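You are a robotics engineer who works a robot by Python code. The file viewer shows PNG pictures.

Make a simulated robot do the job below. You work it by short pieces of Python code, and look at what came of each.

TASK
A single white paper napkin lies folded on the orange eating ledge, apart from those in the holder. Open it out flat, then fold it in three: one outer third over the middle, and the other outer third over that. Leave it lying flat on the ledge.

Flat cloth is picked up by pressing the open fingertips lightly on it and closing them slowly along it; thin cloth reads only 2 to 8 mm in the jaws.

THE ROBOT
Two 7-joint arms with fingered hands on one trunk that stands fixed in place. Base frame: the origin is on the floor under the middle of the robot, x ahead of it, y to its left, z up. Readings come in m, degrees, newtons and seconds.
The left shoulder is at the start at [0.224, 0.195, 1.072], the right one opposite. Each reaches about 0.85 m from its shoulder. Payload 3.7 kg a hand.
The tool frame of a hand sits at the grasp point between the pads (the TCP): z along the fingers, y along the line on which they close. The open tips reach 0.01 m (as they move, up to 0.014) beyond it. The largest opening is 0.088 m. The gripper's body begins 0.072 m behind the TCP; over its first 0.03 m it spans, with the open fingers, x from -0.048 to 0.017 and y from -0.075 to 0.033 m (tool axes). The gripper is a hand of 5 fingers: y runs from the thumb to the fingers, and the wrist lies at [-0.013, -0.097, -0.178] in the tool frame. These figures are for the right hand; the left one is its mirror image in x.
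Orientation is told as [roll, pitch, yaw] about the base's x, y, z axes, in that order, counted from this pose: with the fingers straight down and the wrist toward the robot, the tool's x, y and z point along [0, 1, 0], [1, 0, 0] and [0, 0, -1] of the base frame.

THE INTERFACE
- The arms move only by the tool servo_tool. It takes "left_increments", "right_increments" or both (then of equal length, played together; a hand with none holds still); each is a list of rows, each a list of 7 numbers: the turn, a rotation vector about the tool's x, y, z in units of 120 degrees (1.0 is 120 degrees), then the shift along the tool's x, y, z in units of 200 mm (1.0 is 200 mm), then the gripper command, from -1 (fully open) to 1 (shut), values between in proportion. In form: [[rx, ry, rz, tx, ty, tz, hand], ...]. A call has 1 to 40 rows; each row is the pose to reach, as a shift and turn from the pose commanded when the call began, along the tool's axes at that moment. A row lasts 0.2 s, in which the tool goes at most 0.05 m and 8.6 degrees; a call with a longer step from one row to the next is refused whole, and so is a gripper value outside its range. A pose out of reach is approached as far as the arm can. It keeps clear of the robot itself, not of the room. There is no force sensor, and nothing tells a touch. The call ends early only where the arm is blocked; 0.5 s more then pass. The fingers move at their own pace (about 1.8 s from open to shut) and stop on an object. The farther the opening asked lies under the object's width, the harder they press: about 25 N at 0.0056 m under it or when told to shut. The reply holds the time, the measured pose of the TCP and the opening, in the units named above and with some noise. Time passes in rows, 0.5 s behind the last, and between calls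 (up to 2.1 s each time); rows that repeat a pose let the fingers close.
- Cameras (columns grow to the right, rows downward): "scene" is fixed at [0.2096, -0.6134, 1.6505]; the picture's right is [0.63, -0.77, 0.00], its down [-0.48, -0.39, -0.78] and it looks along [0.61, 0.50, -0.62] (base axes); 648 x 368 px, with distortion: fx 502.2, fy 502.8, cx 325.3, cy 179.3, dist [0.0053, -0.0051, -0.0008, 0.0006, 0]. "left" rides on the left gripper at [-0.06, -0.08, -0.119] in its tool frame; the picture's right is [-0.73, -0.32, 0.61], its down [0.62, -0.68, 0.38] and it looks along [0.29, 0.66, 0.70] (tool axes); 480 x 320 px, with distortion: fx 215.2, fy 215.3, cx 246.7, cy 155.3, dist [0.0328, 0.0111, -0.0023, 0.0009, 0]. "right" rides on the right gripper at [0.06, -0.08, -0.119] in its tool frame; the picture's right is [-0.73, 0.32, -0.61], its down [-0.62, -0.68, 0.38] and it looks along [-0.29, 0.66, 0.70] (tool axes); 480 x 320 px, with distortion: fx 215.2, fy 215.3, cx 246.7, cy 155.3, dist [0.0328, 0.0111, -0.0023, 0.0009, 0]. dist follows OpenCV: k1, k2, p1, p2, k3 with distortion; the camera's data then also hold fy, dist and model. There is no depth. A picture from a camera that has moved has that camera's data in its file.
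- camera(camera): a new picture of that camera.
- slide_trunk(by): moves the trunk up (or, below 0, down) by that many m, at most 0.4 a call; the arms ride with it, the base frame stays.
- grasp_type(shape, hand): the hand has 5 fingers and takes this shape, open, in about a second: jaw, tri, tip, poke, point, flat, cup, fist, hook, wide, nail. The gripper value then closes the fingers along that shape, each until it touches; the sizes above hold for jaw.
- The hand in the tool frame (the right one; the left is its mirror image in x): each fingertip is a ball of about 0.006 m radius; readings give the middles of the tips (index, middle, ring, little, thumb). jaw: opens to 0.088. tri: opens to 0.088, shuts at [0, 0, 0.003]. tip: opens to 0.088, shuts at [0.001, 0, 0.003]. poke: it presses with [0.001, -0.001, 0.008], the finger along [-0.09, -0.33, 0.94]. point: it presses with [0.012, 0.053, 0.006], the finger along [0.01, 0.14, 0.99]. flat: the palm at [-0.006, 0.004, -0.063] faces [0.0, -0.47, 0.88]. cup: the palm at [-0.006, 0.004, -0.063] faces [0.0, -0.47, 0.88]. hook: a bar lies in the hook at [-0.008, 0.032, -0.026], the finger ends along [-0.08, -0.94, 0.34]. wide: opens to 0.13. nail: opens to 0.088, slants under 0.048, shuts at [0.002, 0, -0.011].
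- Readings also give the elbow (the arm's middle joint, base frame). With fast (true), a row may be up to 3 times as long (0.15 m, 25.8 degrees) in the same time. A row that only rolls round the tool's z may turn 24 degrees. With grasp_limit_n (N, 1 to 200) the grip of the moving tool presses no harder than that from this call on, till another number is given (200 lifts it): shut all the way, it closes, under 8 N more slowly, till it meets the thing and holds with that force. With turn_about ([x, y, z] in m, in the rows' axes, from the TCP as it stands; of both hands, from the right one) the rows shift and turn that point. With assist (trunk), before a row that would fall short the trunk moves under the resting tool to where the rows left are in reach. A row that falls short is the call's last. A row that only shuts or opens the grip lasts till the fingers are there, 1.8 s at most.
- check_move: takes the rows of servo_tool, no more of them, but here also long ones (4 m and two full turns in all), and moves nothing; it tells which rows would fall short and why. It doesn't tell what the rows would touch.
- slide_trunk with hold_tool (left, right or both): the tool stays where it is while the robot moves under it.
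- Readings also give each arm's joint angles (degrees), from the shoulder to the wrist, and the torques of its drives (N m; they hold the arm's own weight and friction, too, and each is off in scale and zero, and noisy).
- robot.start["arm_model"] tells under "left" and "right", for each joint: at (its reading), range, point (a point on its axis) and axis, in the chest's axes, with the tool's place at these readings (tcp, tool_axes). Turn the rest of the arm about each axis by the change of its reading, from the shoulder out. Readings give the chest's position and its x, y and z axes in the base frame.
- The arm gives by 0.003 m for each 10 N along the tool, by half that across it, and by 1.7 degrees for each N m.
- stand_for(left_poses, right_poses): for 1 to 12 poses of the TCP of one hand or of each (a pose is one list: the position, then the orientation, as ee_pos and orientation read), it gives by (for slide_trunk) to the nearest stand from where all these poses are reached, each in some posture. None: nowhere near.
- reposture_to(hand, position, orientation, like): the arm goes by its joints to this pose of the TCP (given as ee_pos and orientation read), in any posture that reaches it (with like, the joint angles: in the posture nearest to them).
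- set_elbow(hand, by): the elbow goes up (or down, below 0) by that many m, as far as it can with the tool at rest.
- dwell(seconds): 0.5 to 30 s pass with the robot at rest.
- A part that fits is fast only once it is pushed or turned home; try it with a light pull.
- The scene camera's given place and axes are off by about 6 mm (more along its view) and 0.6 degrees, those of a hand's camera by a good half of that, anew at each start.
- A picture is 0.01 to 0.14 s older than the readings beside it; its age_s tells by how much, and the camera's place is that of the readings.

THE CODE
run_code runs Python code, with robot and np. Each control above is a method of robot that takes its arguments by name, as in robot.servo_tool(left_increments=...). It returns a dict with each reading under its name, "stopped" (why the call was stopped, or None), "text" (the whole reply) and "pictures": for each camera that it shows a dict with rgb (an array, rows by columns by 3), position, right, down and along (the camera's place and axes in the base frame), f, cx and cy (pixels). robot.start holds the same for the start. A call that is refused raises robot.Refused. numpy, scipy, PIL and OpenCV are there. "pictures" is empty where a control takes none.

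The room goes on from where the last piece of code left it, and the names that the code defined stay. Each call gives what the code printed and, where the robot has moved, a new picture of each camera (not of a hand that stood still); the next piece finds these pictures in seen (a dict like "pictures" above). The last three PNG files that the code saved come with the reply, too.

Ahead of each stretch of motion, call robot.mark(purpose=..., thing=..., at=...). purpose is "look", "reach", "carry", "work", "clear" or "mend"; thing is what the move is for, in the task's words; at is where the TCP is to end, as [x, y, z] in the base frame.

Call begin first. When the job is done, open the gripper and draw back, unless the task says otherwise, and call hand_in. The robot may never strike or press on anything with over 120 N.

Request:
begin()

```text
The code runs in /workdir/runs/start0.
time: 0.0
left_ee_pos: [0.5637, -0.0513, 1.2356]
left_orientation: [0.1, 0.0, 0.0]
left_width: 0.0876
left_shape: jaw
left_fingertips: [[-0.0043, 0.0483, 0.0025], [0.0089, 0.0493, 0.0028], [0.0223, 0.0496, 0.0005], [0.0362, 0.0486, -0.0158], [-0.0009, -0.0501, 0.0012]]
left_joint angles: [160.6, 11.1, -64.4, 94.6, -90.9, 115.2, -97.4]
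left_joint torques: [11.66, 1.38, 5.99, -2.65, -0.46, -0.03, 0.0]
left_elbow: [0.4916, 0.2329, 1.2699]
right_ee_pos: [0.4069, -0.4358, 1.1642]
right_orientation: [-0.1, 0.0, 0.1]
right_width: 0.0877
right_shape: jaw
right_fingertips: [[0.0051, 0.0498, 0.0021], [-0.0089, 0.0499, 0.0026], [-0.0232, 0.0499, 0.0007], [-0.0363, 0.0479, -0.016], [0.0, -0.0502, 0.0007]]
right_joint angles: [104.4, 127.6, -26.2, 118.2, -57.2, 84.1, -172.0]
right_joint torques: [-3.04, 5.15, 5.31, -2.99, 0.02, -0.54, -0.04]
right_elbow: [0.0556, -0.4677, 1.1668]
trunk travel left (down, up): [-0.1, 0.316]
chest position: [0.208, -0.0005, 1.0848]
chest axes: [[0.8044, 0.0, -0.5941], [0.0, 1.0, 0.0], [0.5941, 0.0, 0.8044]]
at 0 s; pictures: scene, right, left
```

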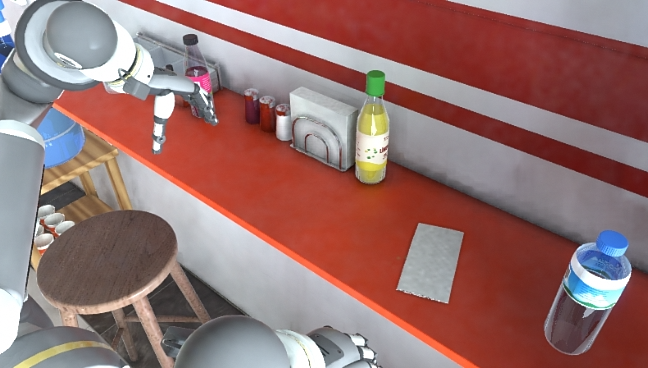

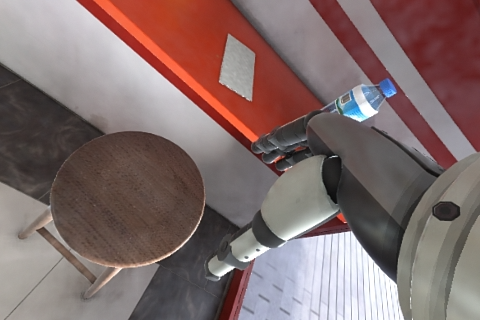

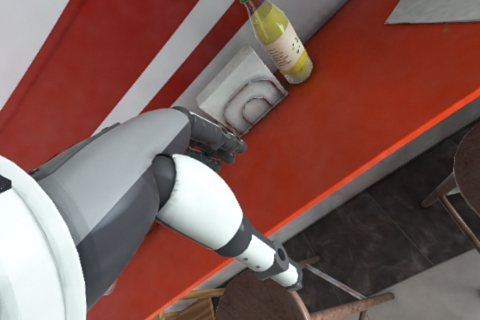

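```python
import cv2, json, numpy as np
from PIL import Image
st=robot.start
print(st.keys())
for k,v in st['pictures'].items():
    print(k,{a:(b if a!='rgb' else b.shape) for a,b in v.items()})
print(st['arm_model'])
P0=st['pictures']
def crop(img,x0,y0,x1,y1,s,name):
    c=cv2.resize(img[y0:y1,x0:x1],None,fx=s,fy=s,interpolation=cv2.INTER_CUBIC)
    Image.fromarray(c).save(name)
crop(P0['scene']['rgb'],380,205,490,320,8,'a.png')
crop(P0['right']['rgb'],200,20,280,115,9,'b.png')
crop(P0['left']['rgb'],370,0,480,50,9,'c.png')
```

```text
dict_keys(['stopped', 'text', 'time', 'left_ee_pos', 'left_orientation', 'left_width', 'left_shape', 'left_fingertips', 'left_joint angles', 'left_joint torques', 'left_elbow', 'right_ee_pos', 'right_orientation', 'right_width', 'right_shape', 'right_fingertips', 'right_joint angles', 'right_joint torques', 'right_elbow', 'trunk travel left (down, up)', 'chest position', 'chest axes', 'pictures', 'arm_model'])
scene {'position': array([ 0.2096, -0.6134,  1.6505]), 'right': array([ 0.6345, -0.7729,  0.    ]), 'down': array([-0.4796, -0.3937, -0.7842]), 'along': array([ 0.6061,  0.4975, -0.6205]), 'f': 502.2, 'cx': 325.3, 'cy': 179.3, 'fy': 502.8, 'dist': array([ 0.0053, -0.0051, -0.0008,  0.0006,  0.    ]), 'model': 'radial', 'age_s': 0.021, 'rgb': (368, 648, 3)}
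right {'position': array([ 0.3274, -0.378 ,  1.283 ]), 'right': array([ 0.3242, -0.7258,  0.6068]), 'down': array([-0.6811, -0.6241, -0.3827]), 'along': array([ 0.6565, -0.2892, -0.6966]), 'f': 215.2, 'cx': 246.7, 'cy': 155.3, 'fy': 215.3, 'dist': array([ 0.0328,  0.0111, -0.0023,  0.0009,  0.    ]), 'model': 'radial', 'age_s': 0.034, 'rgb': (320, 480, 3)}
left {'position': array([ 0.4833, -0.1124,  1.3524]), 'right': array([-0.3221, -0.7255, -0.6083]), 'down': array([-0.6807,  0.624 , -0.3837]), 'along': array([ 0.658 ,  0.2905, -0.6948]), 'f': 215.2, 'cx': 246.7, 'cy': 155.3, 'fy': 215.3, 'dist': array([ 0.0328,  0.0111, -0.0023,  0.0009,  0.    ]), 'model': 'radial', 'age_s': 0.022, 'rgb': (320, 480, 3)}
{'left': {'at': [160.6, 11.13, -64.41, 94.56, -90.95, 115.16, -97.42], 'range': [[-66.0, 170.0], [-23.0, 147.0], [-147.0, 147.0], [2.0, 144.0], [-164.0, 164.0], [-115.0, 115.0], [-172.0, 172.0]], 'point': [[0.02, 0.125, 0.0], [0.02, 0.195, 0.0], [0.0525, 0.2143, 0.0924], [0.118, 0.2327, 0.3172], [0.0901, 0.1481, 0.3686], [0.0119, -0.0394, 0.4173], [0.0646, -0.0394, 0.4016]], 'axis': [[0.0, -1.0, 0.0], [-0.9432, 0.0, 0.3322], [-0.3259, -0.193, -0.9255], [0.8784, -0.4237, -0.221], [0.3743, 0.8975, -0.2332], [0.2826, 0.1291, 0.9505], [-0.9585, 0.0, 0.285]], 'slides': [False, False, False, False, False, False, False], 'tcp': [0.1955, -0.052, 0.3318], 'tool_axes': [[0.0001, 1.0, 0.0001], [0.8044, -0.0001, 0.594], [0.594, 0.0, -0.8044]]}, 'right': {'at': [104.42, 127.59, -26.16, 118.23, -57.25, 84.06, -172.04], 'range': [[-66.0, 170.0], [-23.0, 147.0], [-147.0, 147.0], [2.0, 144.0], [-164.0, 164.0], [-115.0, 115.0], [-172.0, 172.0]], 'point': [[0.02, -0.125, 0.0], [0.02, -0.195, 0.0], [-0.039, -0.2741, -0.0152], [-0.1732, -0.4668, -0.0219], [-0.1498, -0.478, 0.0776], [-0.0702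, -0.4492, 0.2686], [-0.0175, -0.4492, 0.2529]], 'axis': [[0.0, -1.0, 0.0], [0.2491, 0.0, -0.9685], [-0.5908, -0.7924, -0.152], [-0.7986, 0.5475, 0.2499], [0.3806, 0.1378, 0.9144], [-0.0399, 0.9904, -0.1327], [0.9583, 0.0003, -0.2857]], 'slides': [False, False, False, False, False, False, False], 'tcp': [0.1133, -0.4365, 0.1829], 'tool_axes': [[-0.0003, 1.0, 0.0], [0.8049, 0.0003, 0.5934], [0.5934, 0.0002, -0.8049]]}}
at 0 s; pictures: a.png, b.png, c.png
```

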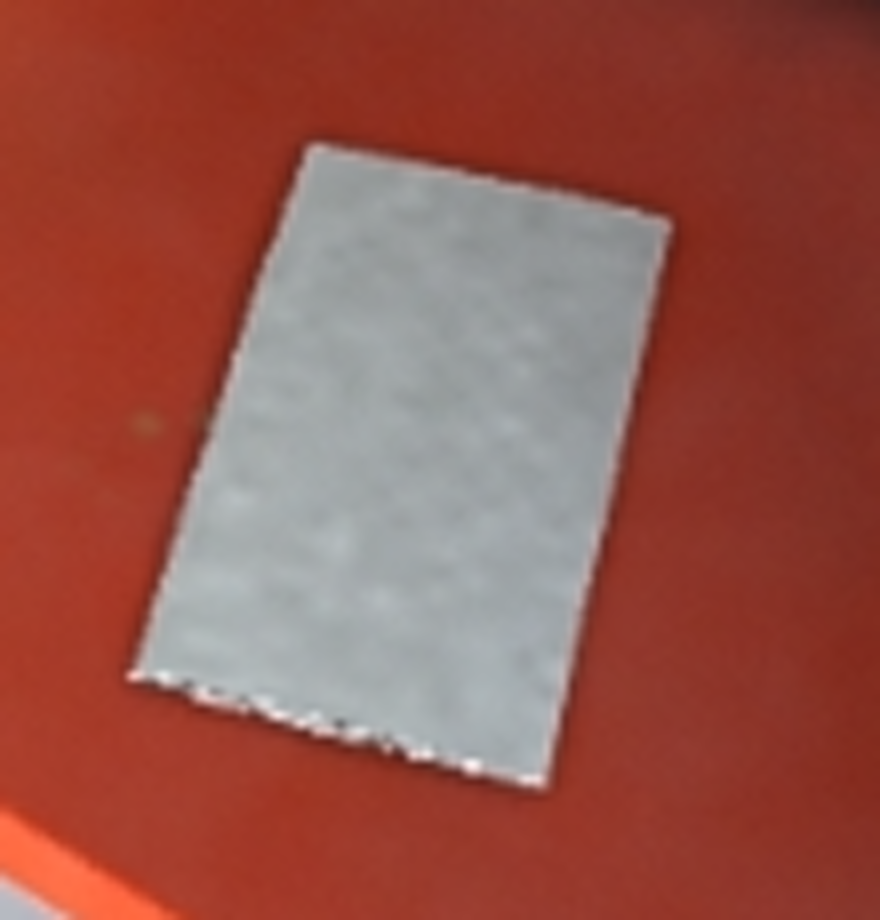

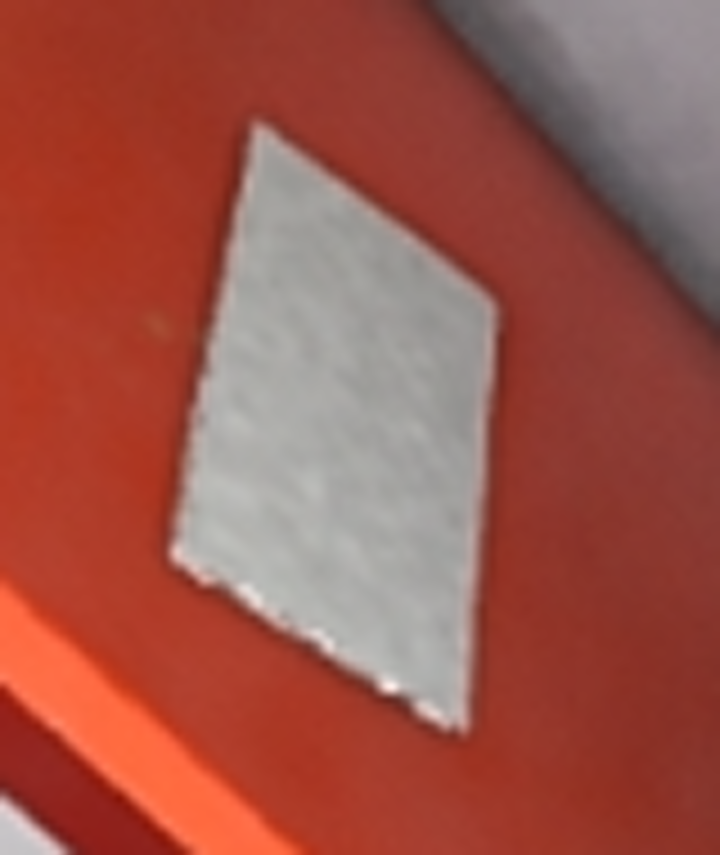

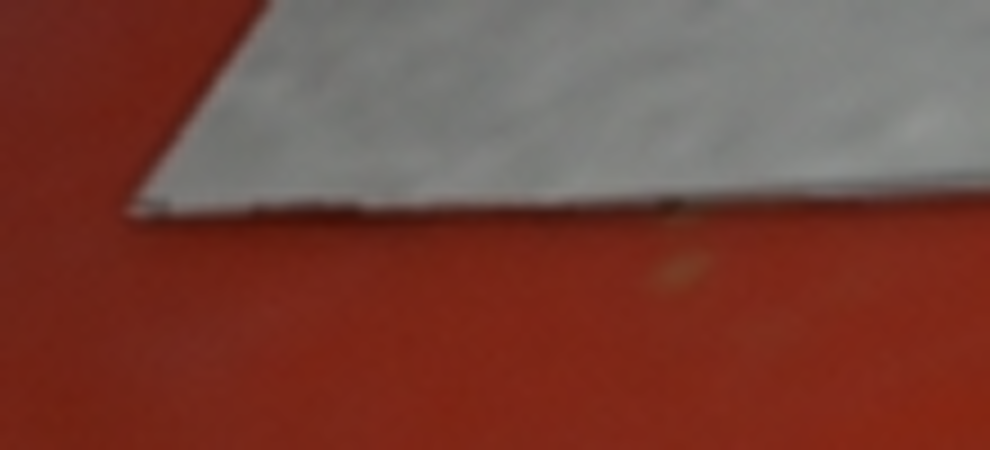

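```python
def ray(c,u,v):
    K=np.array([[c['f'],0,c['cx']],[0,c['fy'],c['cy']],[0,0,1]])
    p=cv2.undistortPoints(np.array([[[u,v]]],float),K,np.array(c['dist']))[0,0]
    d=p[0]*c['right']+p[1]*c['down']+c['along']
    return np.array(c['position']),d/np.linalg.norm(d)
def tri(*rs):
    A=np.zeros((3,3));b=np.zeros(3)
    for o,d in rs:
        M=np.eye(3)-np.outer(d,d);A+=M;b+=M@o
    p=np.linalg.solve(A,b)
    return p,[round(float(np.linalg.norm(np.cross(p-o,d))),4) for o,d in rs]
def onz(c,u,v,z):
    o,d=ray(c,u,v);return o+d*(z-o[2])/d[2]
def proj(c,p):
    p=np.atleast_2d(p)-c['position']
    q=np.stack([p@c['right'],p@c['down'],p@c['along']],1)
    K=np.array([[c['f'],0,c['cx']],[0,c['fy'],c['cy']],[0,0,1]])
    return cv2.projectPoints(q,np.zeros(3),np.zeros(3),K,np.array(c['dist']))[0][:,0]
def uc(x,y,x0,y0,s): return (x0+(x+.5)/s-.5,y0+(y+.5)/s-.5)
S=[uc(x,y,380,205,8) for x,y in [(310,143),(673,217),(547,790),(127,680)]]
R=[uc(x,y,200,20,9) for x,y in [(255,119),(499,302),(467,736),(169,556)]]
L=uc(125,214,370,0,9)
np.set_printoptions(precision=4,suppress=True)
for i in range(4):
    print(tri(ray(P0['scene'],*S[i]),ray(P0['right'],*R[i])))
print(tri(ray(P0['scene'],*S[0]),ray(P0['left'],*L)))
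print(tri(ray(P0['right'],*R[0]),ray(P0['left'],*L)))
print(tri(ray(P0['scene'],*S[0]),ray(P0['right'],*R[0]),ray(P0['left'],*L)))
print('spot',tri(ray(P0['scene'],*uc(147,424,380,205,8)),ray(P0['right'],*uc(157,325,200,20,9)),ray(P0['left'],*uc(680,272,370,0,9))))
crop(P0['scene']['rgb'],0,0,648,368,2.5,'a.png')
crop(P0['right']['rgb'],0,0,480,320,3,'b.png')
crop(P0['left']['rgb'],0,0,480,320,3,'c.png')
```

```text
(array([ 0.8463, -0.3144,  1.0086]), [0.0003, 0.0003])
(array([ 0.8775, -0.391 ,  1.0084]), [0.0004, 0.0004])
(array([ 0.7148, -0.4471,  1.0103]), [0.0004, 0.0004])
(array([ 0.6844, -0.3695,  1.0114]), [0.0007, 0.0007])
(array([ 0.8295, -0.3209,  1.0202]), [0.0039, 0.0039])
(array([ 0.8217, -0.3179,  1.0219]), [0.0004, 0.0004])
(array([ 0.8292, -0.3195,  1.0193]), [0.0049, 0.0031, 0.0035])
spot (array([ 0.733 , -0.338 ,  1.0198]), [0.0047, 0.0026, 0.003])
at 0 s; pictures: a.png, b.png, c.png
```

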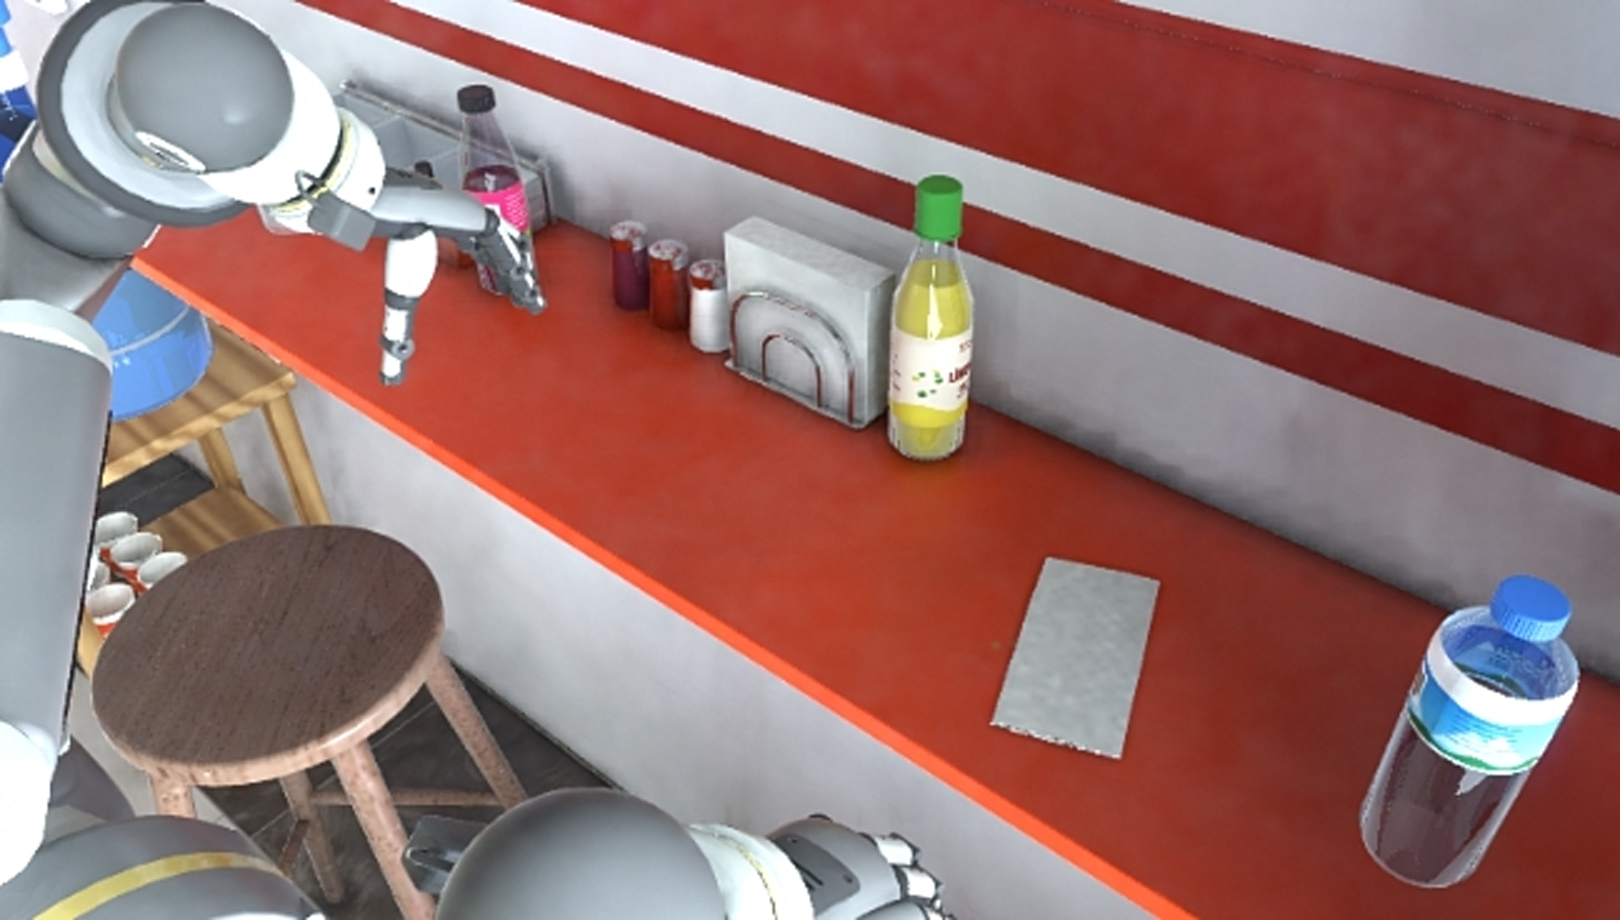

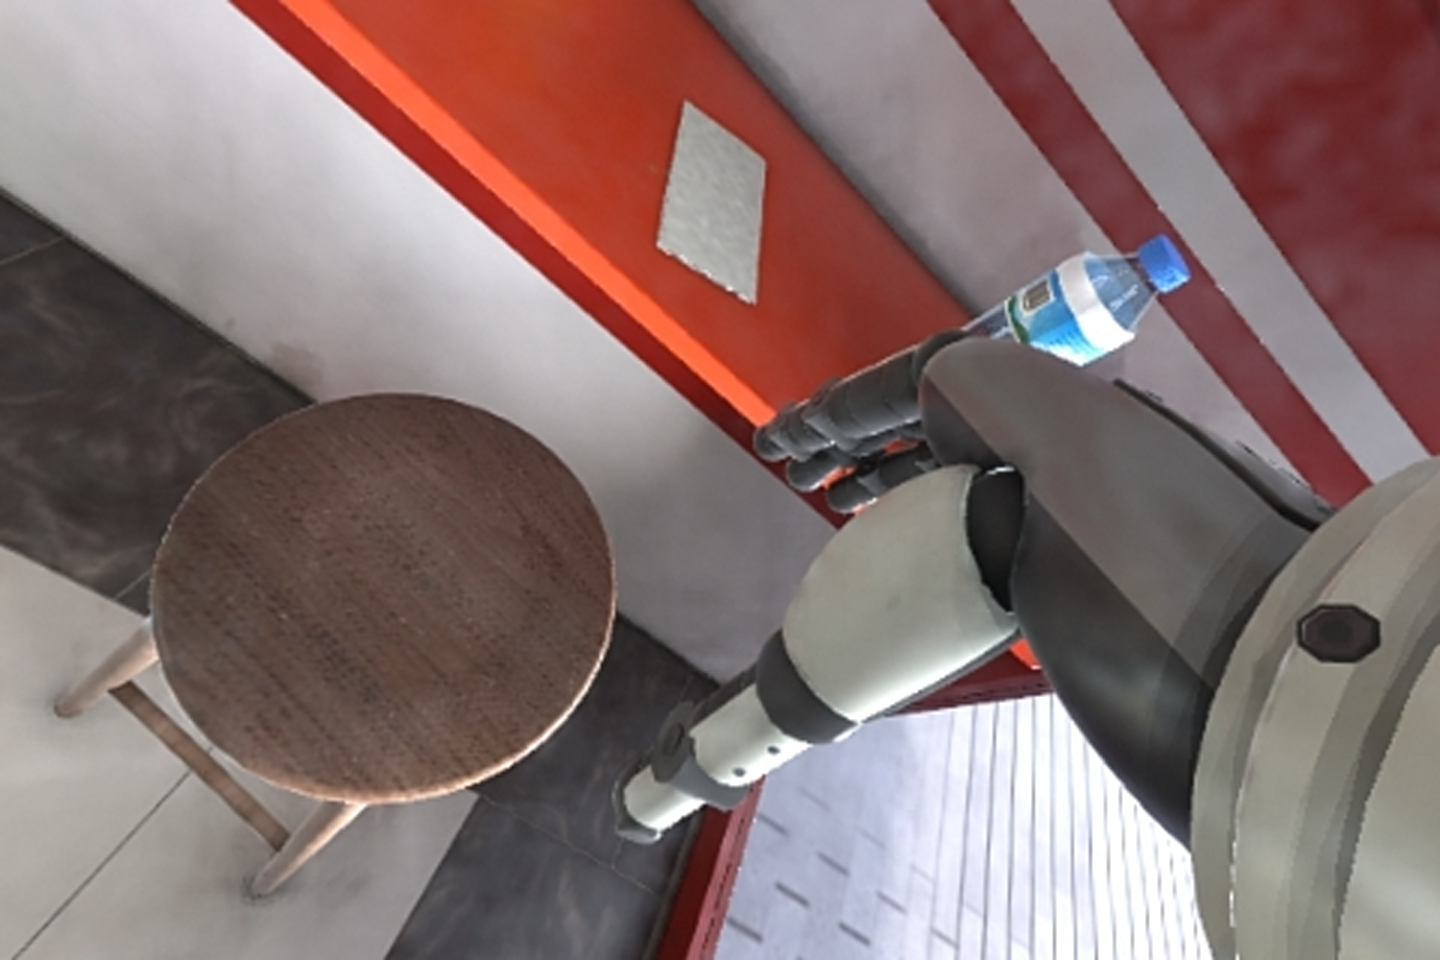

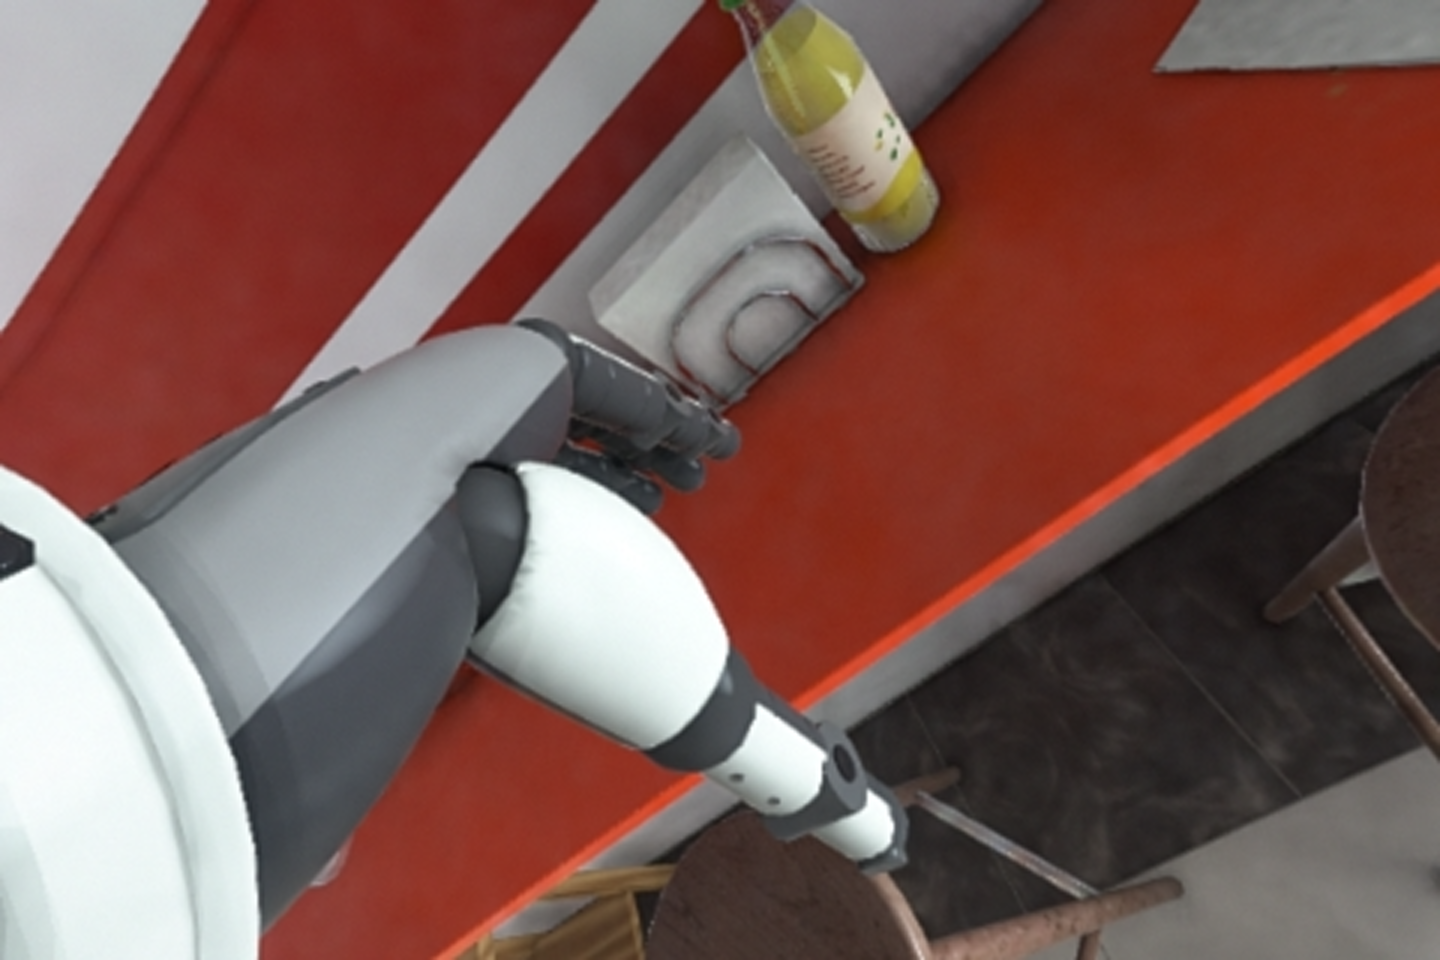

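```python
def avg(cam,n=8):
    ims=[];c=None
    for i in range(n):
        r=robot.camera(camera=cam); c=r['pictures'][cam]; ims.append(c['rgb'].astype(float))
    c=dict(c); c['rgb']=np.clip(np.mean(ims,0),0,255).astype(np.uint8); c['raw']=np.mean(ims,0)
    return c
A0={k:avg(k) for k in ['scene','left','right']}
def crop(img,x0,y0,x1,y1,s,name,gain=None,interp=cv2.INTER_CUBIC):
    c=img[y0:y1,x0:x1].astype(np.float32)
    if gain: c=(c-gain[0])*255/(gain[1]-gain[0])
    c=cv2.resize(c,None,fx=s,fy=s,interpolation=interp)
    Image.fromarray(np.clip(c,0,255).astype(np.uint8)).save(name)
crop(A0['scene']['raw'],385,212,475,312,10,'a.png',(60,230))
crop(A0['right']['raw'],210,25,265,110,11,'b.png',(60,230))
crop(A0['left']['raw'],375,0,480,40,14,'c.png',(10,160))
print(robot.camera(camera='scene')['text'])
```

```text
taken
at 0 s; pictures: a.png, b.png, c.png
```

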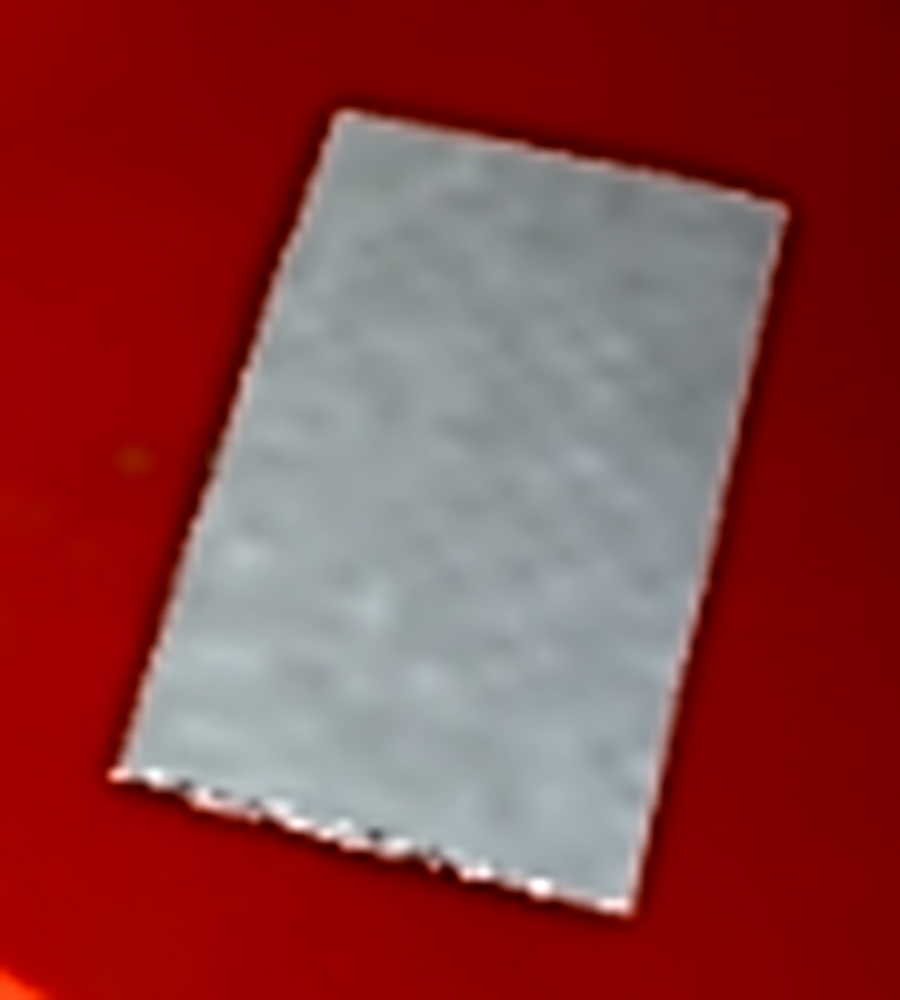

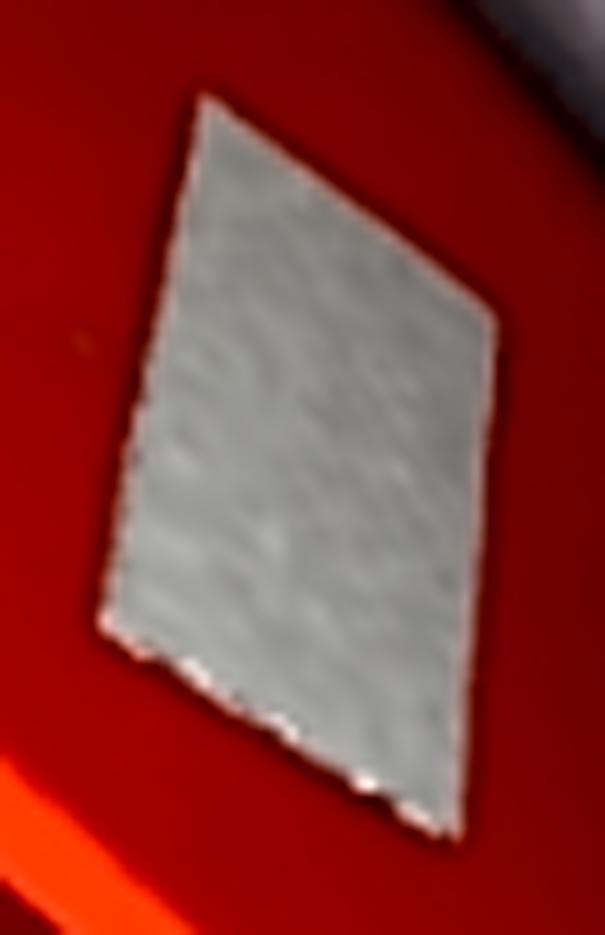

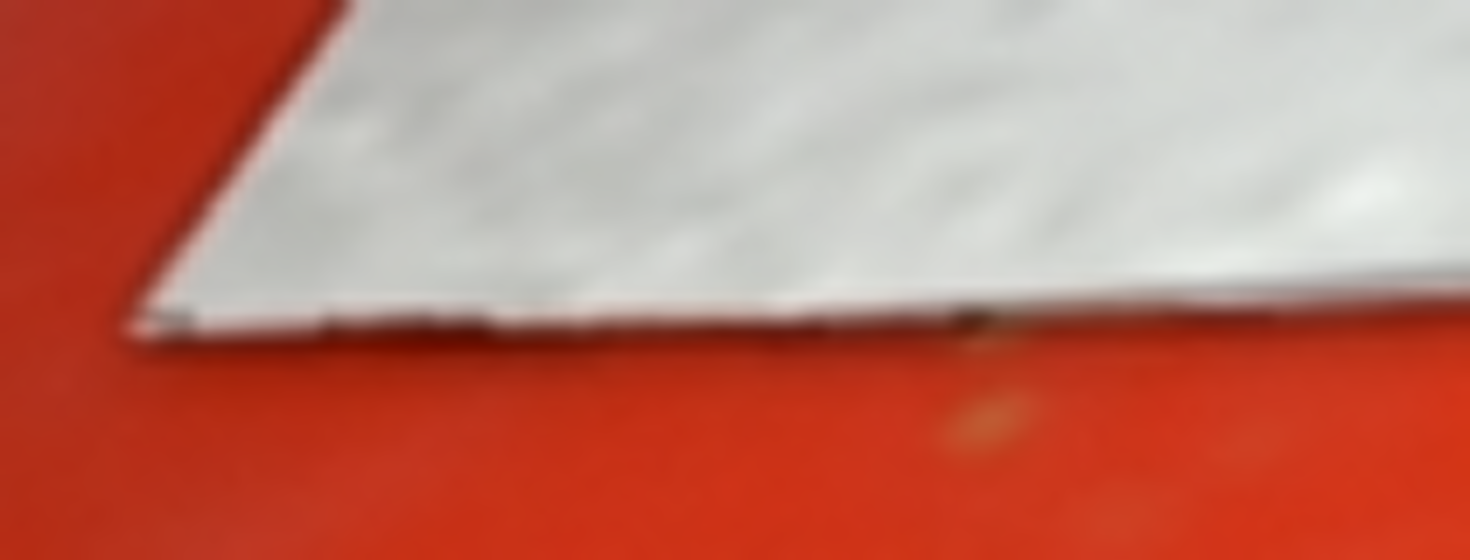

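```python
sc=A0['scene']
Z=1.018
f=lambda x,y,z=Z: onz(sc,*uc(x,y,0,0,2.5),z)
print('wall',f(560,218),f(975,403),f(1440,605))
print('front',f(140,258),f(700,608),f(1195,915))
print('water base',f(1420,845),'cap',[f(1532,595,z) for z in (1.2,1.22,1.24)])
print('lemon base',f(927,440))
print('napkin',[onz(sc,*s,Z) for s in S]); print([onz(A0['right'],*s,Z) for s in R])
print('watercap',tri(ray(sc,*uc(1532,595,0,0,2.5)),ray(A0['right'],*uc(1178,258,0,0,3))))
for yaw in (19,109,-71,64,-26):
    ps=[[0.76,-0.355,1.025,0,0,yaw],[0.78,-0.42,1.10,0,0,yaw],[0.81,-0.50,1.025,0,0,yaw]]
    print(yaw,robot.stand_for(right_poses=ps)['text'])
for yaw in (-71,-40,19):
    print('L',yaw,robot.stand_for(left_poses=[[0.72,-0.38,1.025,0,0,yaw]])['text'])
```

```text
wall [0.9607 0.3505 1.018 ] [ 0.963  -0.1722  1.018 ] [ 0.9694 -0.5571  1.018 ]
front [0.6362 0.6121 1.018 ] [ 0.6383 -0.1583  1.018 ] [ 0.6404 -0.532   1.018 ]
water base [ 0.7644 -0.6126  1.018 ] cap [array([ 0.7872, -0.6067,  1.2   ]), array([ 0.7616, -0.607 ,  1.22  ]), array([ 0.7359, -0.6073,  1.24  ])]
lemon base [ 0.8953 -0.1703  1.018 ]
napkin [array([ 0.8372, -0.3185,  1.018 ]), array([ 0.8679, -0.3939,  1.018 ]), array([ 0.709 , -0.4488,  1.018 ]), array([ 0.6801, -0.3714,  1.018 ])]
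[array([ 0.8281, -0.3169,  1.018 ]), array([ 0.8578, -0.3908,  1.018 ]), array([ 0.7033, -0.4453,  1.018 ]), array([ 0.6748, -0.3702,  1.018 ])]
watercap (array([ 0.7676, -0.6083,  1.2133]), [0.0021, 0.0021])
19 by: -0.1
109 by: None
-71 by: -0.1
64 by: None
-26 by: -0.1
L -71 by: None
L -40 by: None
L 19 by: None
at 0 s; pictures: scene
```

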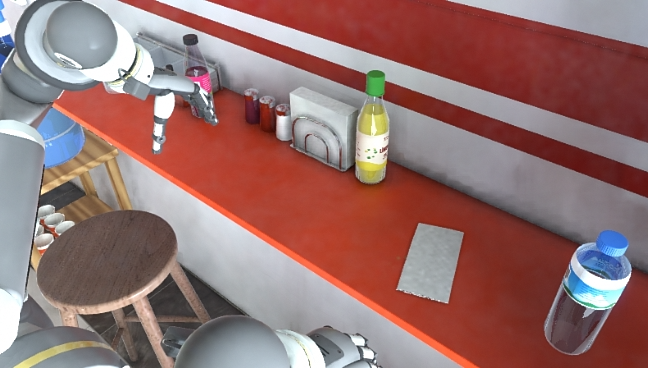

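```python
from scipy.spatial.transform import Rotation as Rot, Slerp
from scipy.optimize import least_squares
R0=np.array([[0,1,0],[1,0,0],[0,0,-1.]]).T
def Rof(rpy): return Rot.from_euler('xyz',rpy,degrees=True).as_matrix()@R0
def rpyof(R): return Rot.from_matrix(R@R0.T).as_euler('xyz',degrees=True)
AM=st['arm_model']
def fk(q,chest,side='right',full=False):
    m=AM[side];Rr=np.eye(3);t=np.zeros(3);pts=[]
    for i in range(7):
        p=np.array(m['point'][i]);a=np.array(m['axis'][i]);a=a/np.linalg.norm(a)
        pts.append(Rr@p+t)
        Ri=Rot.from_rotvec(a*np.radians(q[i]-m['at'][i])).as_matrix()
        t=t+Rr@(p-Ri@p);Rr=Rr@Ri
    cp,cR=chest
    P=cp+cR@(Rr@np.array(m['tcp'])+t);R=cR@Rr@np.array(m['tool_axes']).T
    if full: return P,R,[cp+cR@p for p in pts]
    return P,R
def chest_of(r): return np.array(r['chest position']),np.array(r['chest axes']).T
ch0=chest_of(st)
print(fk(st['right_joint angles'],ch0,full=True))
rng=np.array(AM['right']['range'])
def ik(P,R,chest,q0,side='right',w=1e-4):
    def res(q):
        p,r=fk(q,chest,side)
        return np.r_[p-P,0.2*Rot.from_matrix(r@R.T).as_rotvec(),w*np.radians(q-q0)]
    s=least_squares(res,np.clip(q0,rng[:,0]+.1,rng[:,1]-.1),bounds=(rng[:,0],rng[:,1]),max_nfev=60)
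    return s.x,np.linalg.norm(s.fun[:6])
rs=np.random.RandomState(0)
for yaw in (19,-26,-71,109):
  for P in ([0.76,-0.355,1.025],[0.81,-0.50,1.025]):
    q,e=ik(np.array(P),Rof([0,0,yaw]),ch0,np.array(st['right_joint angles']))
    print(yaw,P,'near',q.round(0),round(e,4),fk(q,ch0,full=True)[2][3])
    n=0
    for k in range(10):
        q,e=ik(np.array(P),Rof([0,0,yaw]),ch0,rs.uniform(rng[:,0],rng[:,1]))
        if e<1e-3 and n<4: n+=1;print('      ',q.round(0),fk(q,ch0,full=True)[2][3])
```

```text
(array([ 0.4077, -0.437 ,  1.1644]), array([[ 0.0006,  1.    , -0.0023],
       [ 1.    , -0.0005,  0.0019],
       [ 0.0018, -0.0023, -1.    ]]), [array([ 0.2241, -0.1255,  1.0729]), array([ 0.2241, -0.1955,  1.0729]), array([ 0.1676, -0.2746,  1.0958]), array([ 0.0557, -0.4673,  1.1701]), array([ 0.1336, -0.4786,  1.2362]), array([ 0.3112, -0.45  ,  1.3425]), array([ 0.3442, -0.4499,  1.2985])])
19 [0.76, -0.355, 1.025] near [ 140.   65.  -87.   89.  -90.   69. -172.] 0.0098 [ 0.3864 -0.4847  1.1145]
       [  6. 136.  16.  86. 142. -38. -16.] [ 0.3719 -0.4222  1.269 ]
       [  97.   39.   -8.   86. -128.  106.  172.] [ 0.4683 -0.3998  0.9714]
       [170.  -8. 130.  86.  81.  63.  91.] [ 0.4787 -0.1739  1.2883]
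       [110.  57. -42.  86.  76. -86.   2.] [ 0.419  -0.4649  1.0398]
19 [0.81, -0.5, 1.025] near [ 158.   65. -116.   75.  -90.   54. -172.] 0.0752 [ 0.3739 -0.4847  1.148 ]
       [159.  23. 142.  40.  55.  67. 109.] [ 0.4873 -0.344   1.2156]
       [-17. 137.  19.  40. -14.  59. 132.] [ 0.4422 -0.4142  1.2005]
       [118.  40. -11.  40.  46. -94. -38.] [ 0.4836 -0.4059  1.0641]
       [126.  20.  51.  40. 158.  99. 119.] [ 0.5295 -0.3298  1.0915]
-26 [0.76, -0.355, 1.025] near [ 119.   57.  -56.   94. -125.   97. -128.] 0.0 [ 0.4284 -0.4597  1.0623]
       [-51. 121. 109.  94.  61. -91.  55.] [ 0.4181 -0.4671  1.0905]
       [  6. 140.  20.  94.  98. -49.  64.] [ 0.3801 -0.4021  1.2843]
       [ 101.   -1.   24.   94.  -30. -113.  -13.] [ 0.5359 -0.1998  0.9527]
       [ -22.  121.   68.   94. -106.   76. -118.] [ 0.3958 -0.4663  1.1671]
-26 [0.81, -0.5, 1.025] near [ 119.   53.  -49.   62. -128.   85. -156.] 0.0 [ 0.4413 -0.4494  1.0661]
       [ 108.   42.  -16.   62. -153.   95. -167.] [ 0.475 -0.41   1.021]
       [-15. 128.  44.  62.  98. -56.  32.] [ 0.4097 -0.4452  1.1949]
       [ -5. 142.   9.  62. 131. -41.  23.] [ 0.4217 -0.396   1.2531]
       [-21. 125.  57.  62.  89. -62.  33.] [ 0.4105 -0.4544  1.1723]
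-71 [0.76, -0.355, 1.025] near [ -4. 147.  30.  85. -84.  79. -77.] 0.0 [ 0.4318 -0.3641  1.2732]
       [ -30.  132.   76.   85.   69. -104.  100.] [ 0.4518 -0.4219  1.1656]
       [ 134.   48.  -78.   85. -126.  115.  -86.] [ 0.4665 -0.4227  1.1094]
       [ 102.   -2.   15.   85.  126.  115. -155.] [ 0.5393 -0.1906  0.962 ]
       [ 170.   39. -137.   85.  -92.   87.  -76.] [ 0.4359 -0.3896  1.2437]
-71 [0.81, -0.5, 1.025] near [ 126.   44.  -58.   54. -147.  101. -116.] 0.0 [ 0.4809 -0.4089  1.0856]
       [ 128.   -2.   63.   54.   93.   78. -159.] [ 0.5571 -0.2134  1.0942]
       [-28. 135.  63.  54.  73. -85.  76.] [ 0.4595 -0.4116  1.1708]
       [-15. 145.  25.  54. 102. -70.  77.] [ 0.461  -0.3747  1.2261]
       [ 123.   43.  -50.   54.   27. -103.   62.] [ 0.4858 -0.4034  1.0748]
109 [0.76, -0.355, 1.025] near [  99.   42.  -12.   94.  -80.  115. -172.] 0.285 [ 0.4627 -0.4119  0.9839]
       [ 146.   28. -138.   17.  164. -115. -116.] [ 0.5169 -0.3358  1.1521]
       [ 146.   27. -147.   17.   -8.  115.   62.] [ 0.5179 -0.3331  1.1532]
109 [0.81, -0.5, 1.025] near [ 136.   39. -147.    2. -164. -111. -126.] 0.127 [ 0.4943 -0.3912  1.0922]
at 0 s; pictures: none, as the robot has not moved
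```

```python
CMD={'P':np.array([0.4072,-0.4362,1.1642]),'R':Rof([0,0,0]),'g':-1.0}
def gw(w): return float(np.clip(1-2*w/0.088,-1,1))
def rows_of(poses):
    P0_,R0_=CMD['P'],CMD['R'];rows=[]
    for P,R,g in poses:
        rv=Rot.from_matrix(R0_.T@R).as_rotvec(degrees=True)/120
        t=R0_.T@(np.array(P)-P0_)/0.2
        rows.append([float(x) for x in np.r_[rv,t,g]])
    return rows
def seg(a,b,n,ease=True):
    sl=Slerp([0,1],Rot.from_matrix([a[1],b[1]]));out=[]
    for i in range(1,n+1):
        s=i/n
        if ease: s=0.5*s+0.5*(0.5-0.5*np.cos(np.pi*s))
        out.append((np.array(a[0])*(1-s)+np.array(b[0])*s,sl(s).as_matrix(),a[2]*(1-s)+b[2]*s))
    return out
def cur(): return (CMD['P'].copy(),CMD['R'].copy(),CMD['g'])
LOG=[]
def go(poses,show=True,**kw):
    r=robot.servo_tool(right_increments=rows_of(poses),**kw)
    CMD['P'],CMD['R'],CMD['g']=np.array(poses[-1][0]),poses[-1][1],poses[-1][2]
    LOG.append((cur(),r))
    if show:
        print('stopped',r['stopped'],'t',r['time'],'pos',r['right_ee_pos'],'err',np.array(r['right_ee_pos'])-CMD['P'],'ori',r['right_orientation'],'w',r['right_width'])
        print(' tips',r['right_fingertips']); print(' q',r['right_joint angles'],'elbow',r['right_elbow'],'tq',r['right_joint torques'])
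    return r
def chk(poses): return robot.check_move(right_increments=rows_of(poses))['text']
a=(np.array([0.66,-0.39,1.15]),Rof([0,0,-45]),gw(0.06))
b=(np.array([0.75,-0.365,1.08]),Rof([0,0,-71]),gw(0.04))
c=(np.array([0.757,-0.365,1.03]),Rof([0,0,-71]),gw(0.03))
d=(np.array([0.78,-0.42,1.10]),Rof([0,0,-71]),gw(0.0))
e=(np.array([0.81,-0.50,1.03]),Rof([0,0,-71]),gw(0.0))
path=seg(cur(),a,9)+seg(a,b,5)+seg(b,c,3)+seg(c,d,4)+seg(d,e,4)
print(chk(path))
q=np.array(st['right_joint angles'])
for P,R,g in path:
    q,e_=ik(P,R,ch0,q,w=1e-3);print(P,q.round(0),round(e_,4),fk(q,ch0,full=True)[2][3])
```

```text
every row is in reach
right fingertips at the last pose, as now bent (base frame): [[0.831, -0.545, 1.027], [0.818, -0.55, 1.026], [0.805, -0.555, 1.029], [0.792, -0.557, 1.045], [0.794, -0.453, 1.028]]
[ 0.4251 -0.4329  1.1632] [ 100.  127.  -24.  119.  -59.   82. -167.] 0.0 [ 0.065  -0.4686  1.1814]
[ 0.4501 -0.4284  1.1618] [  94.  126.  -20.  119.  -63.   79. -160.] 0.0 [ 0.0807 -0.4697  1.1992]
[ 0.4809 -0.4227  1.1601] [  84.  127.  -15.  119.  -66.   75. -152.] 0.0 [ 0.102  -0.4674  1.224 ]
[ 0.5156 -0.4164  1.1581] [  72.  128.   -9.  117.  -69.   71. -143.] 0.0 [ 0.1287 -0.4589  1.2552]
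[ 0.5516 -0.4098  1.1561] [  61.  132.   -3.  115.  -70.   68. -134.] 0.0 [ 0.1605 -0.4435  1.2877]
[ 0.5863 -0.4035  1.1541] [  50.  137.    1.  111.  -71.   65. -126.] 0.0 [ 0.1952 -0.4241  1.315 ]
[ 0.6171 -0.3978  1.1524] [  42.  141.    4.  107.  -70.   64. -120.] 0.0 [ 0.2288 -0.4044  1.3337]
[ 0.6421 -0.3933  1.151 ] [  36.  144.    6.  103.  -69.   63. -115.] 0.0 [ 0.2572 -0.3876  1.3444]
[ 0.66 -0.39  1.15] [  31.  147.    8.   99.  -68.   63. -113.] 0.0 [ 0.2779 -0.3754  1.3494]
[ 0.6733 -0.3863  1.1397] [  28.  147.   10.   98.  -70.   65. -107.] 0.0 [ 0.2969 -0.3725  1.3469]
[ 0.6935 -0.3807  1.1239] [  21.  147.   14.   95.  -73.   69. -100.] 0.0 [ 0.3269 -0.3706  1.3383]
[ 0.7165 -0.3743  1.1061] [ 13. 147.  20.  91. -76.  74. -92.] 0.0 [ 0.3615 -0.3686  1.3236]
[ 0.7367 -0.3687  1.0903] [  6. 147.  26.  86. -79.  79. -86.] 0.0 [ 0.3922 -0.3663  1.3059]
[ 0.75  -0.365  1.08 ] [  1. 147.  30.  82. -81.  83. -83.] 0.0 [ 0.4121 -0.3643  1.2916]
[ 0.752  -0.365   1.0654] [ -0. 147.  30.  83. -81.  81. -81.] 0.0 [ 0.4159 -0.3655  1.2873]
[ 0.755  -0.365   1.0446] [ -2. 147.  29.  84. -83.  79. -79.] 0.0 [ 0.4217 -0.3668  1.281 ]
[ 0.757 -0.365  1.03 ] [ -3. 146.  29.  85. -83.  78. -78.] 0.0 [ 0.4261 -0.3674  1.2762]
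[ 0.7616 -0.3759  1.0439] [ -3. 146.  30.  82. -83.  79. -81.] 0.0 [ 0.4251 -0.3697  1.2752]
[ 0.7685 -0.3925  1.065 ] [ -3. 146.  30.  76. -82.  80. -86.] 0.0 [ 0.4249 -0.3698  1.2754]
[ 0.7754 -0.4091  1.0861] [ -4. 146.  31.  71. -82.  81. -92.] 0.0 [ 0.4269 -0.3683  1.2746]
[ 0.78 -0.42  1.1 ] [ -4. 146.  31.  66. -81.  82. -95.] 0.0 [ 0.4297 -0.3665  1.2734]
[ 0.7859 -0.4359  1.0861] [ -6. 146.  31.  65. -82.  80. -96.] 0.0 [ 0.4345 -0.371   1.2642]
[ 0.795 -0.46   1.065] [ -9. 144.  31.  61. -83.  77. -98.] 0.0 [ 0.4429 -0.3767  1.249 ]
[ 0.8041 -0.4841  1.0439] [ -13.  144.   31.   57.  -83.   75. -101.] 0.0 [ 0.4524 -0.3804  1.2321]
[ 0.81 -0.5   1.03] [ -16.  143.   31.   53.  -82.   73. -103.] 0.0 [ 0.4595 -0.3818  1.2197]
at 0 s; pictures: scene
```

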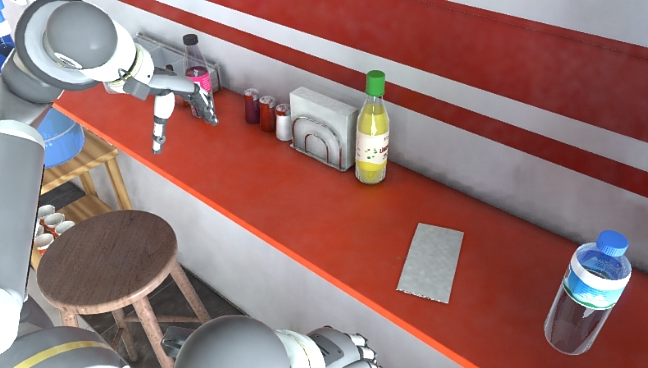

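```python
robot.mark(purpose="reach",thing="folded paper napkin",at=[0.757,-0.365,1.03])
a=(np.array([0.66,-0.40,1.13]),Rof([0,0,-45]),gw(0.06))
r=go(seg(cur(),a,9))
A1={k:avg(k,6) for k in ['scene','right']}
crop(A1['right']['raw'],0,0,480,320,3,'a.png')
```

```text
stopped None t 3.1 pos [0.6596, -0.4016, 1.1299] err [-0.0004 -0.0016 -0.0001] ori [-0.1, 0.0, -44.8] w 0.0612
 tips [[0.0048, 0.0361, 0.0047], [-0.0092, 0.036, 0.0036], [-0.0239, 0.0376, 0.0001], [-0.0366, 0.0372, -0.0116], [-0.0003, -0.0367, 0.0031]]
 q [28.5, 134.6, 16.8, 101.4, -80.8, 72.0, -108.4] elbow [0.2833, -0.4279, 1.3061] tq [9.12, 10.08, 5.52, -4.39, -0.32, -0.13, -0.05]
at 3 s; pictures: scene, right, a.png
```

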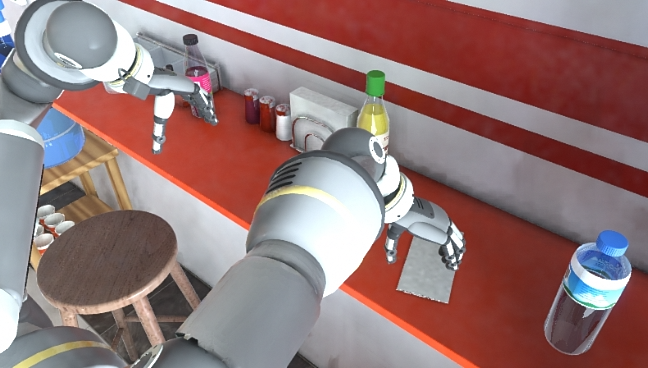

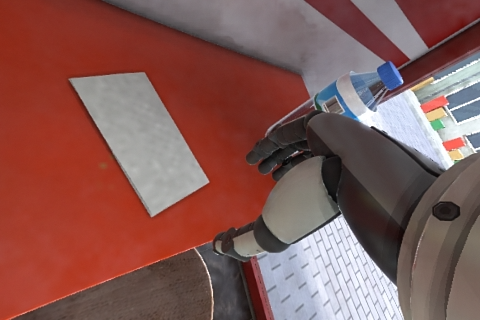

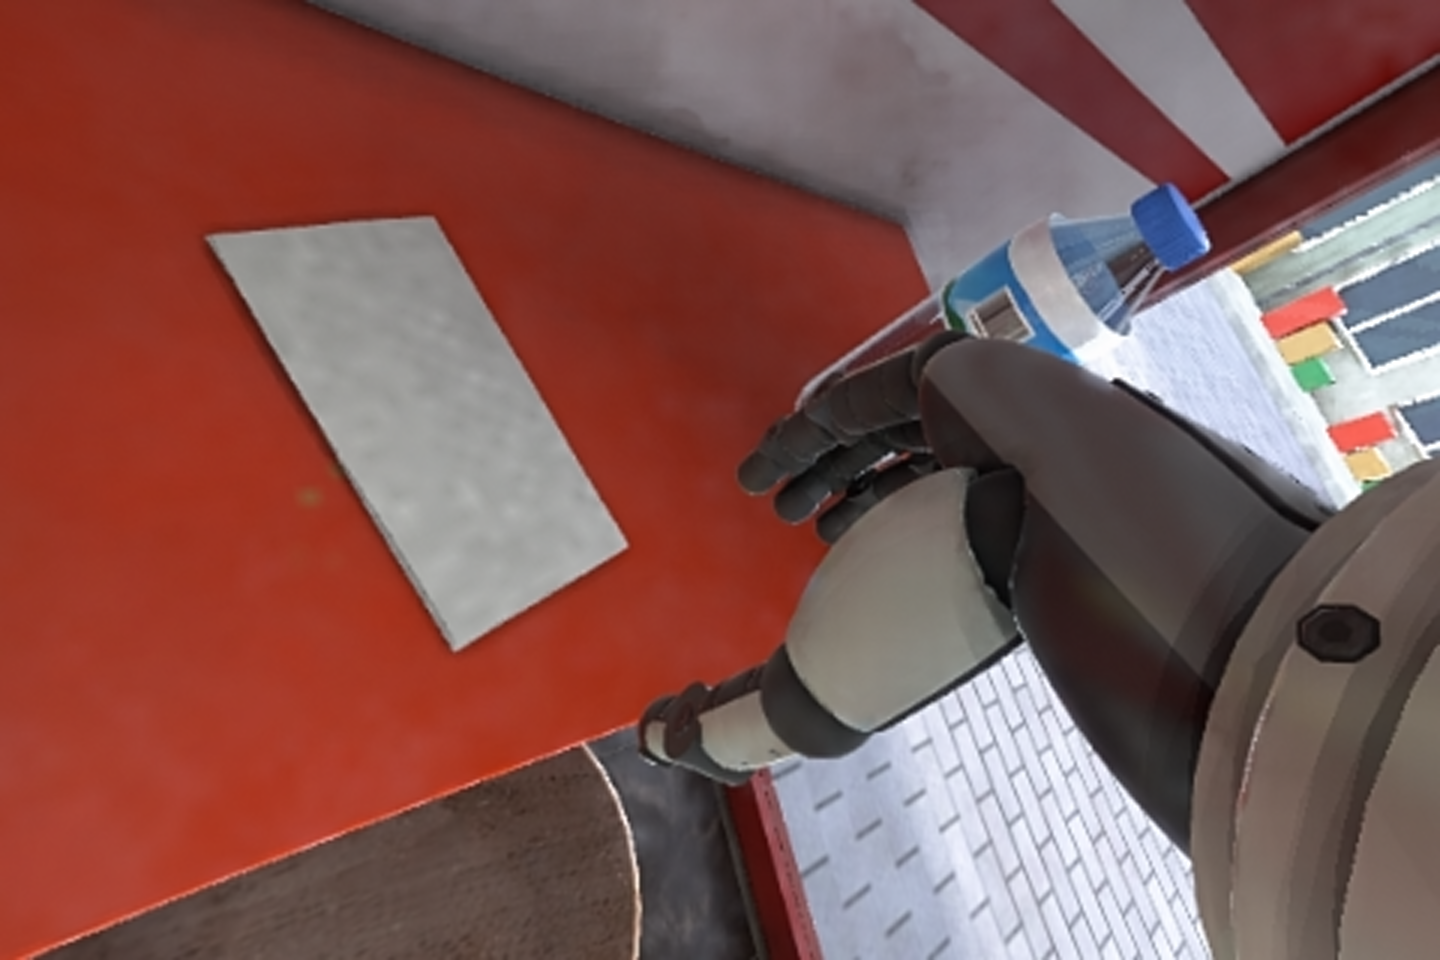

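```python
from scipy.ndimage import map_coordinates
def edgefit(c,corners,ch=1,half=3.0):
    im=c['raw'][...,1]+c['raw'][...,2]
    K=np.array([[c['f'],0,c['cx']],[0,c['fy'],c['cy']],[0,0,1]])
    corners=np.array(corners,float);cen=corners.mean(0);lines=[]
    for i in range(len(corners)):
        p,q=corners[i],corners[(i+1)%len(corners)];d=(q-p)/np.linalg.norm(q-p);n=np.array([-d[1],d[0]])
        if n@(p-cen)<0:n=-n
        pts=[]
        for s in np.linspace(.08,.92,40):
            ts=np.linspace(-half,half,61);xy=p+(q-p)*s+ts[:,None]*n
            v=map_coordinates(im,[xy[:,1],xy[:,0]],order=1);th=(v[:5].mean()+v[-5:].mean())/2
            k=np.where(v>th)[0]
            if len(k) and k[-1]<60: k=k[-1];pts.append(xy[k]+(xy[k+1]-xy[k])*(v[k]-th)/(v[k]-v[k+1]))
        pts=cv2.undistortPoints(np.array(pts)[:,None],K,np.array(c['dist']),P=K)[:,0]
        m=pts.mean(0);nn=np.linalg.svd(pts-m)[2][1];lines.append(np.r_[nn,-nn@m])
    out=[]
    for i in range(len(corners)):
        x=np.cross(lines[i-1],lines[i]);x=x/x[2];x=np.linalg.solve(K,x)
        out.append(cv2.projectPoints(x[None],np.zeros(3),np.zeros(3),K,np.array(c['dist']))[0][0,0])
    return np.array(out)
R1=edgefit(A1['right'],[uc(x,y,0,0,3) for x,y in [(205,236),(434,215),(628,545),(455,652)]])
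R0c=edgefit(A0['right'],R);S0=edgefit(A0['scene'],S)
print(R1,R0c,S0)
for i in range(4):
    print(tri(ray(A0['right'],*R0c[i]),ray(A1['right'],*R1[i])), tri(ray(A0['scene'],*S0[i]),ray(A1['right'],*R1[i])))
crop(A1['right']['raw'],60,60,220,225,7,'a.png',(30,200))
print({k:v for k,v in A1['right'].items() if k not in('rgb','raw')})
print(robot.camera(camera='right')['pictures']['right']['position'],robot.camera(camera='right')['pictures']['right']['position'])
```

```text
Traceback (most recent call last):
  File "code8", line 24, in <module>
    R0c=edgefit(A0['right'],R);S0=edgefit(A0['scene'],S)
  File "code8", line 9, in edgefit
    if n@(p-cen)<0:n=-n
       ~^^~~~~~~
ValueError: matmul: Input operand 1 has a mismatch in its core dimension 0, with gufunc signature (n?,k),(k,m?)->(n?,m?) (size 3 is different from 2)
at 3 s; pictures: none, as the robot has not moved
```

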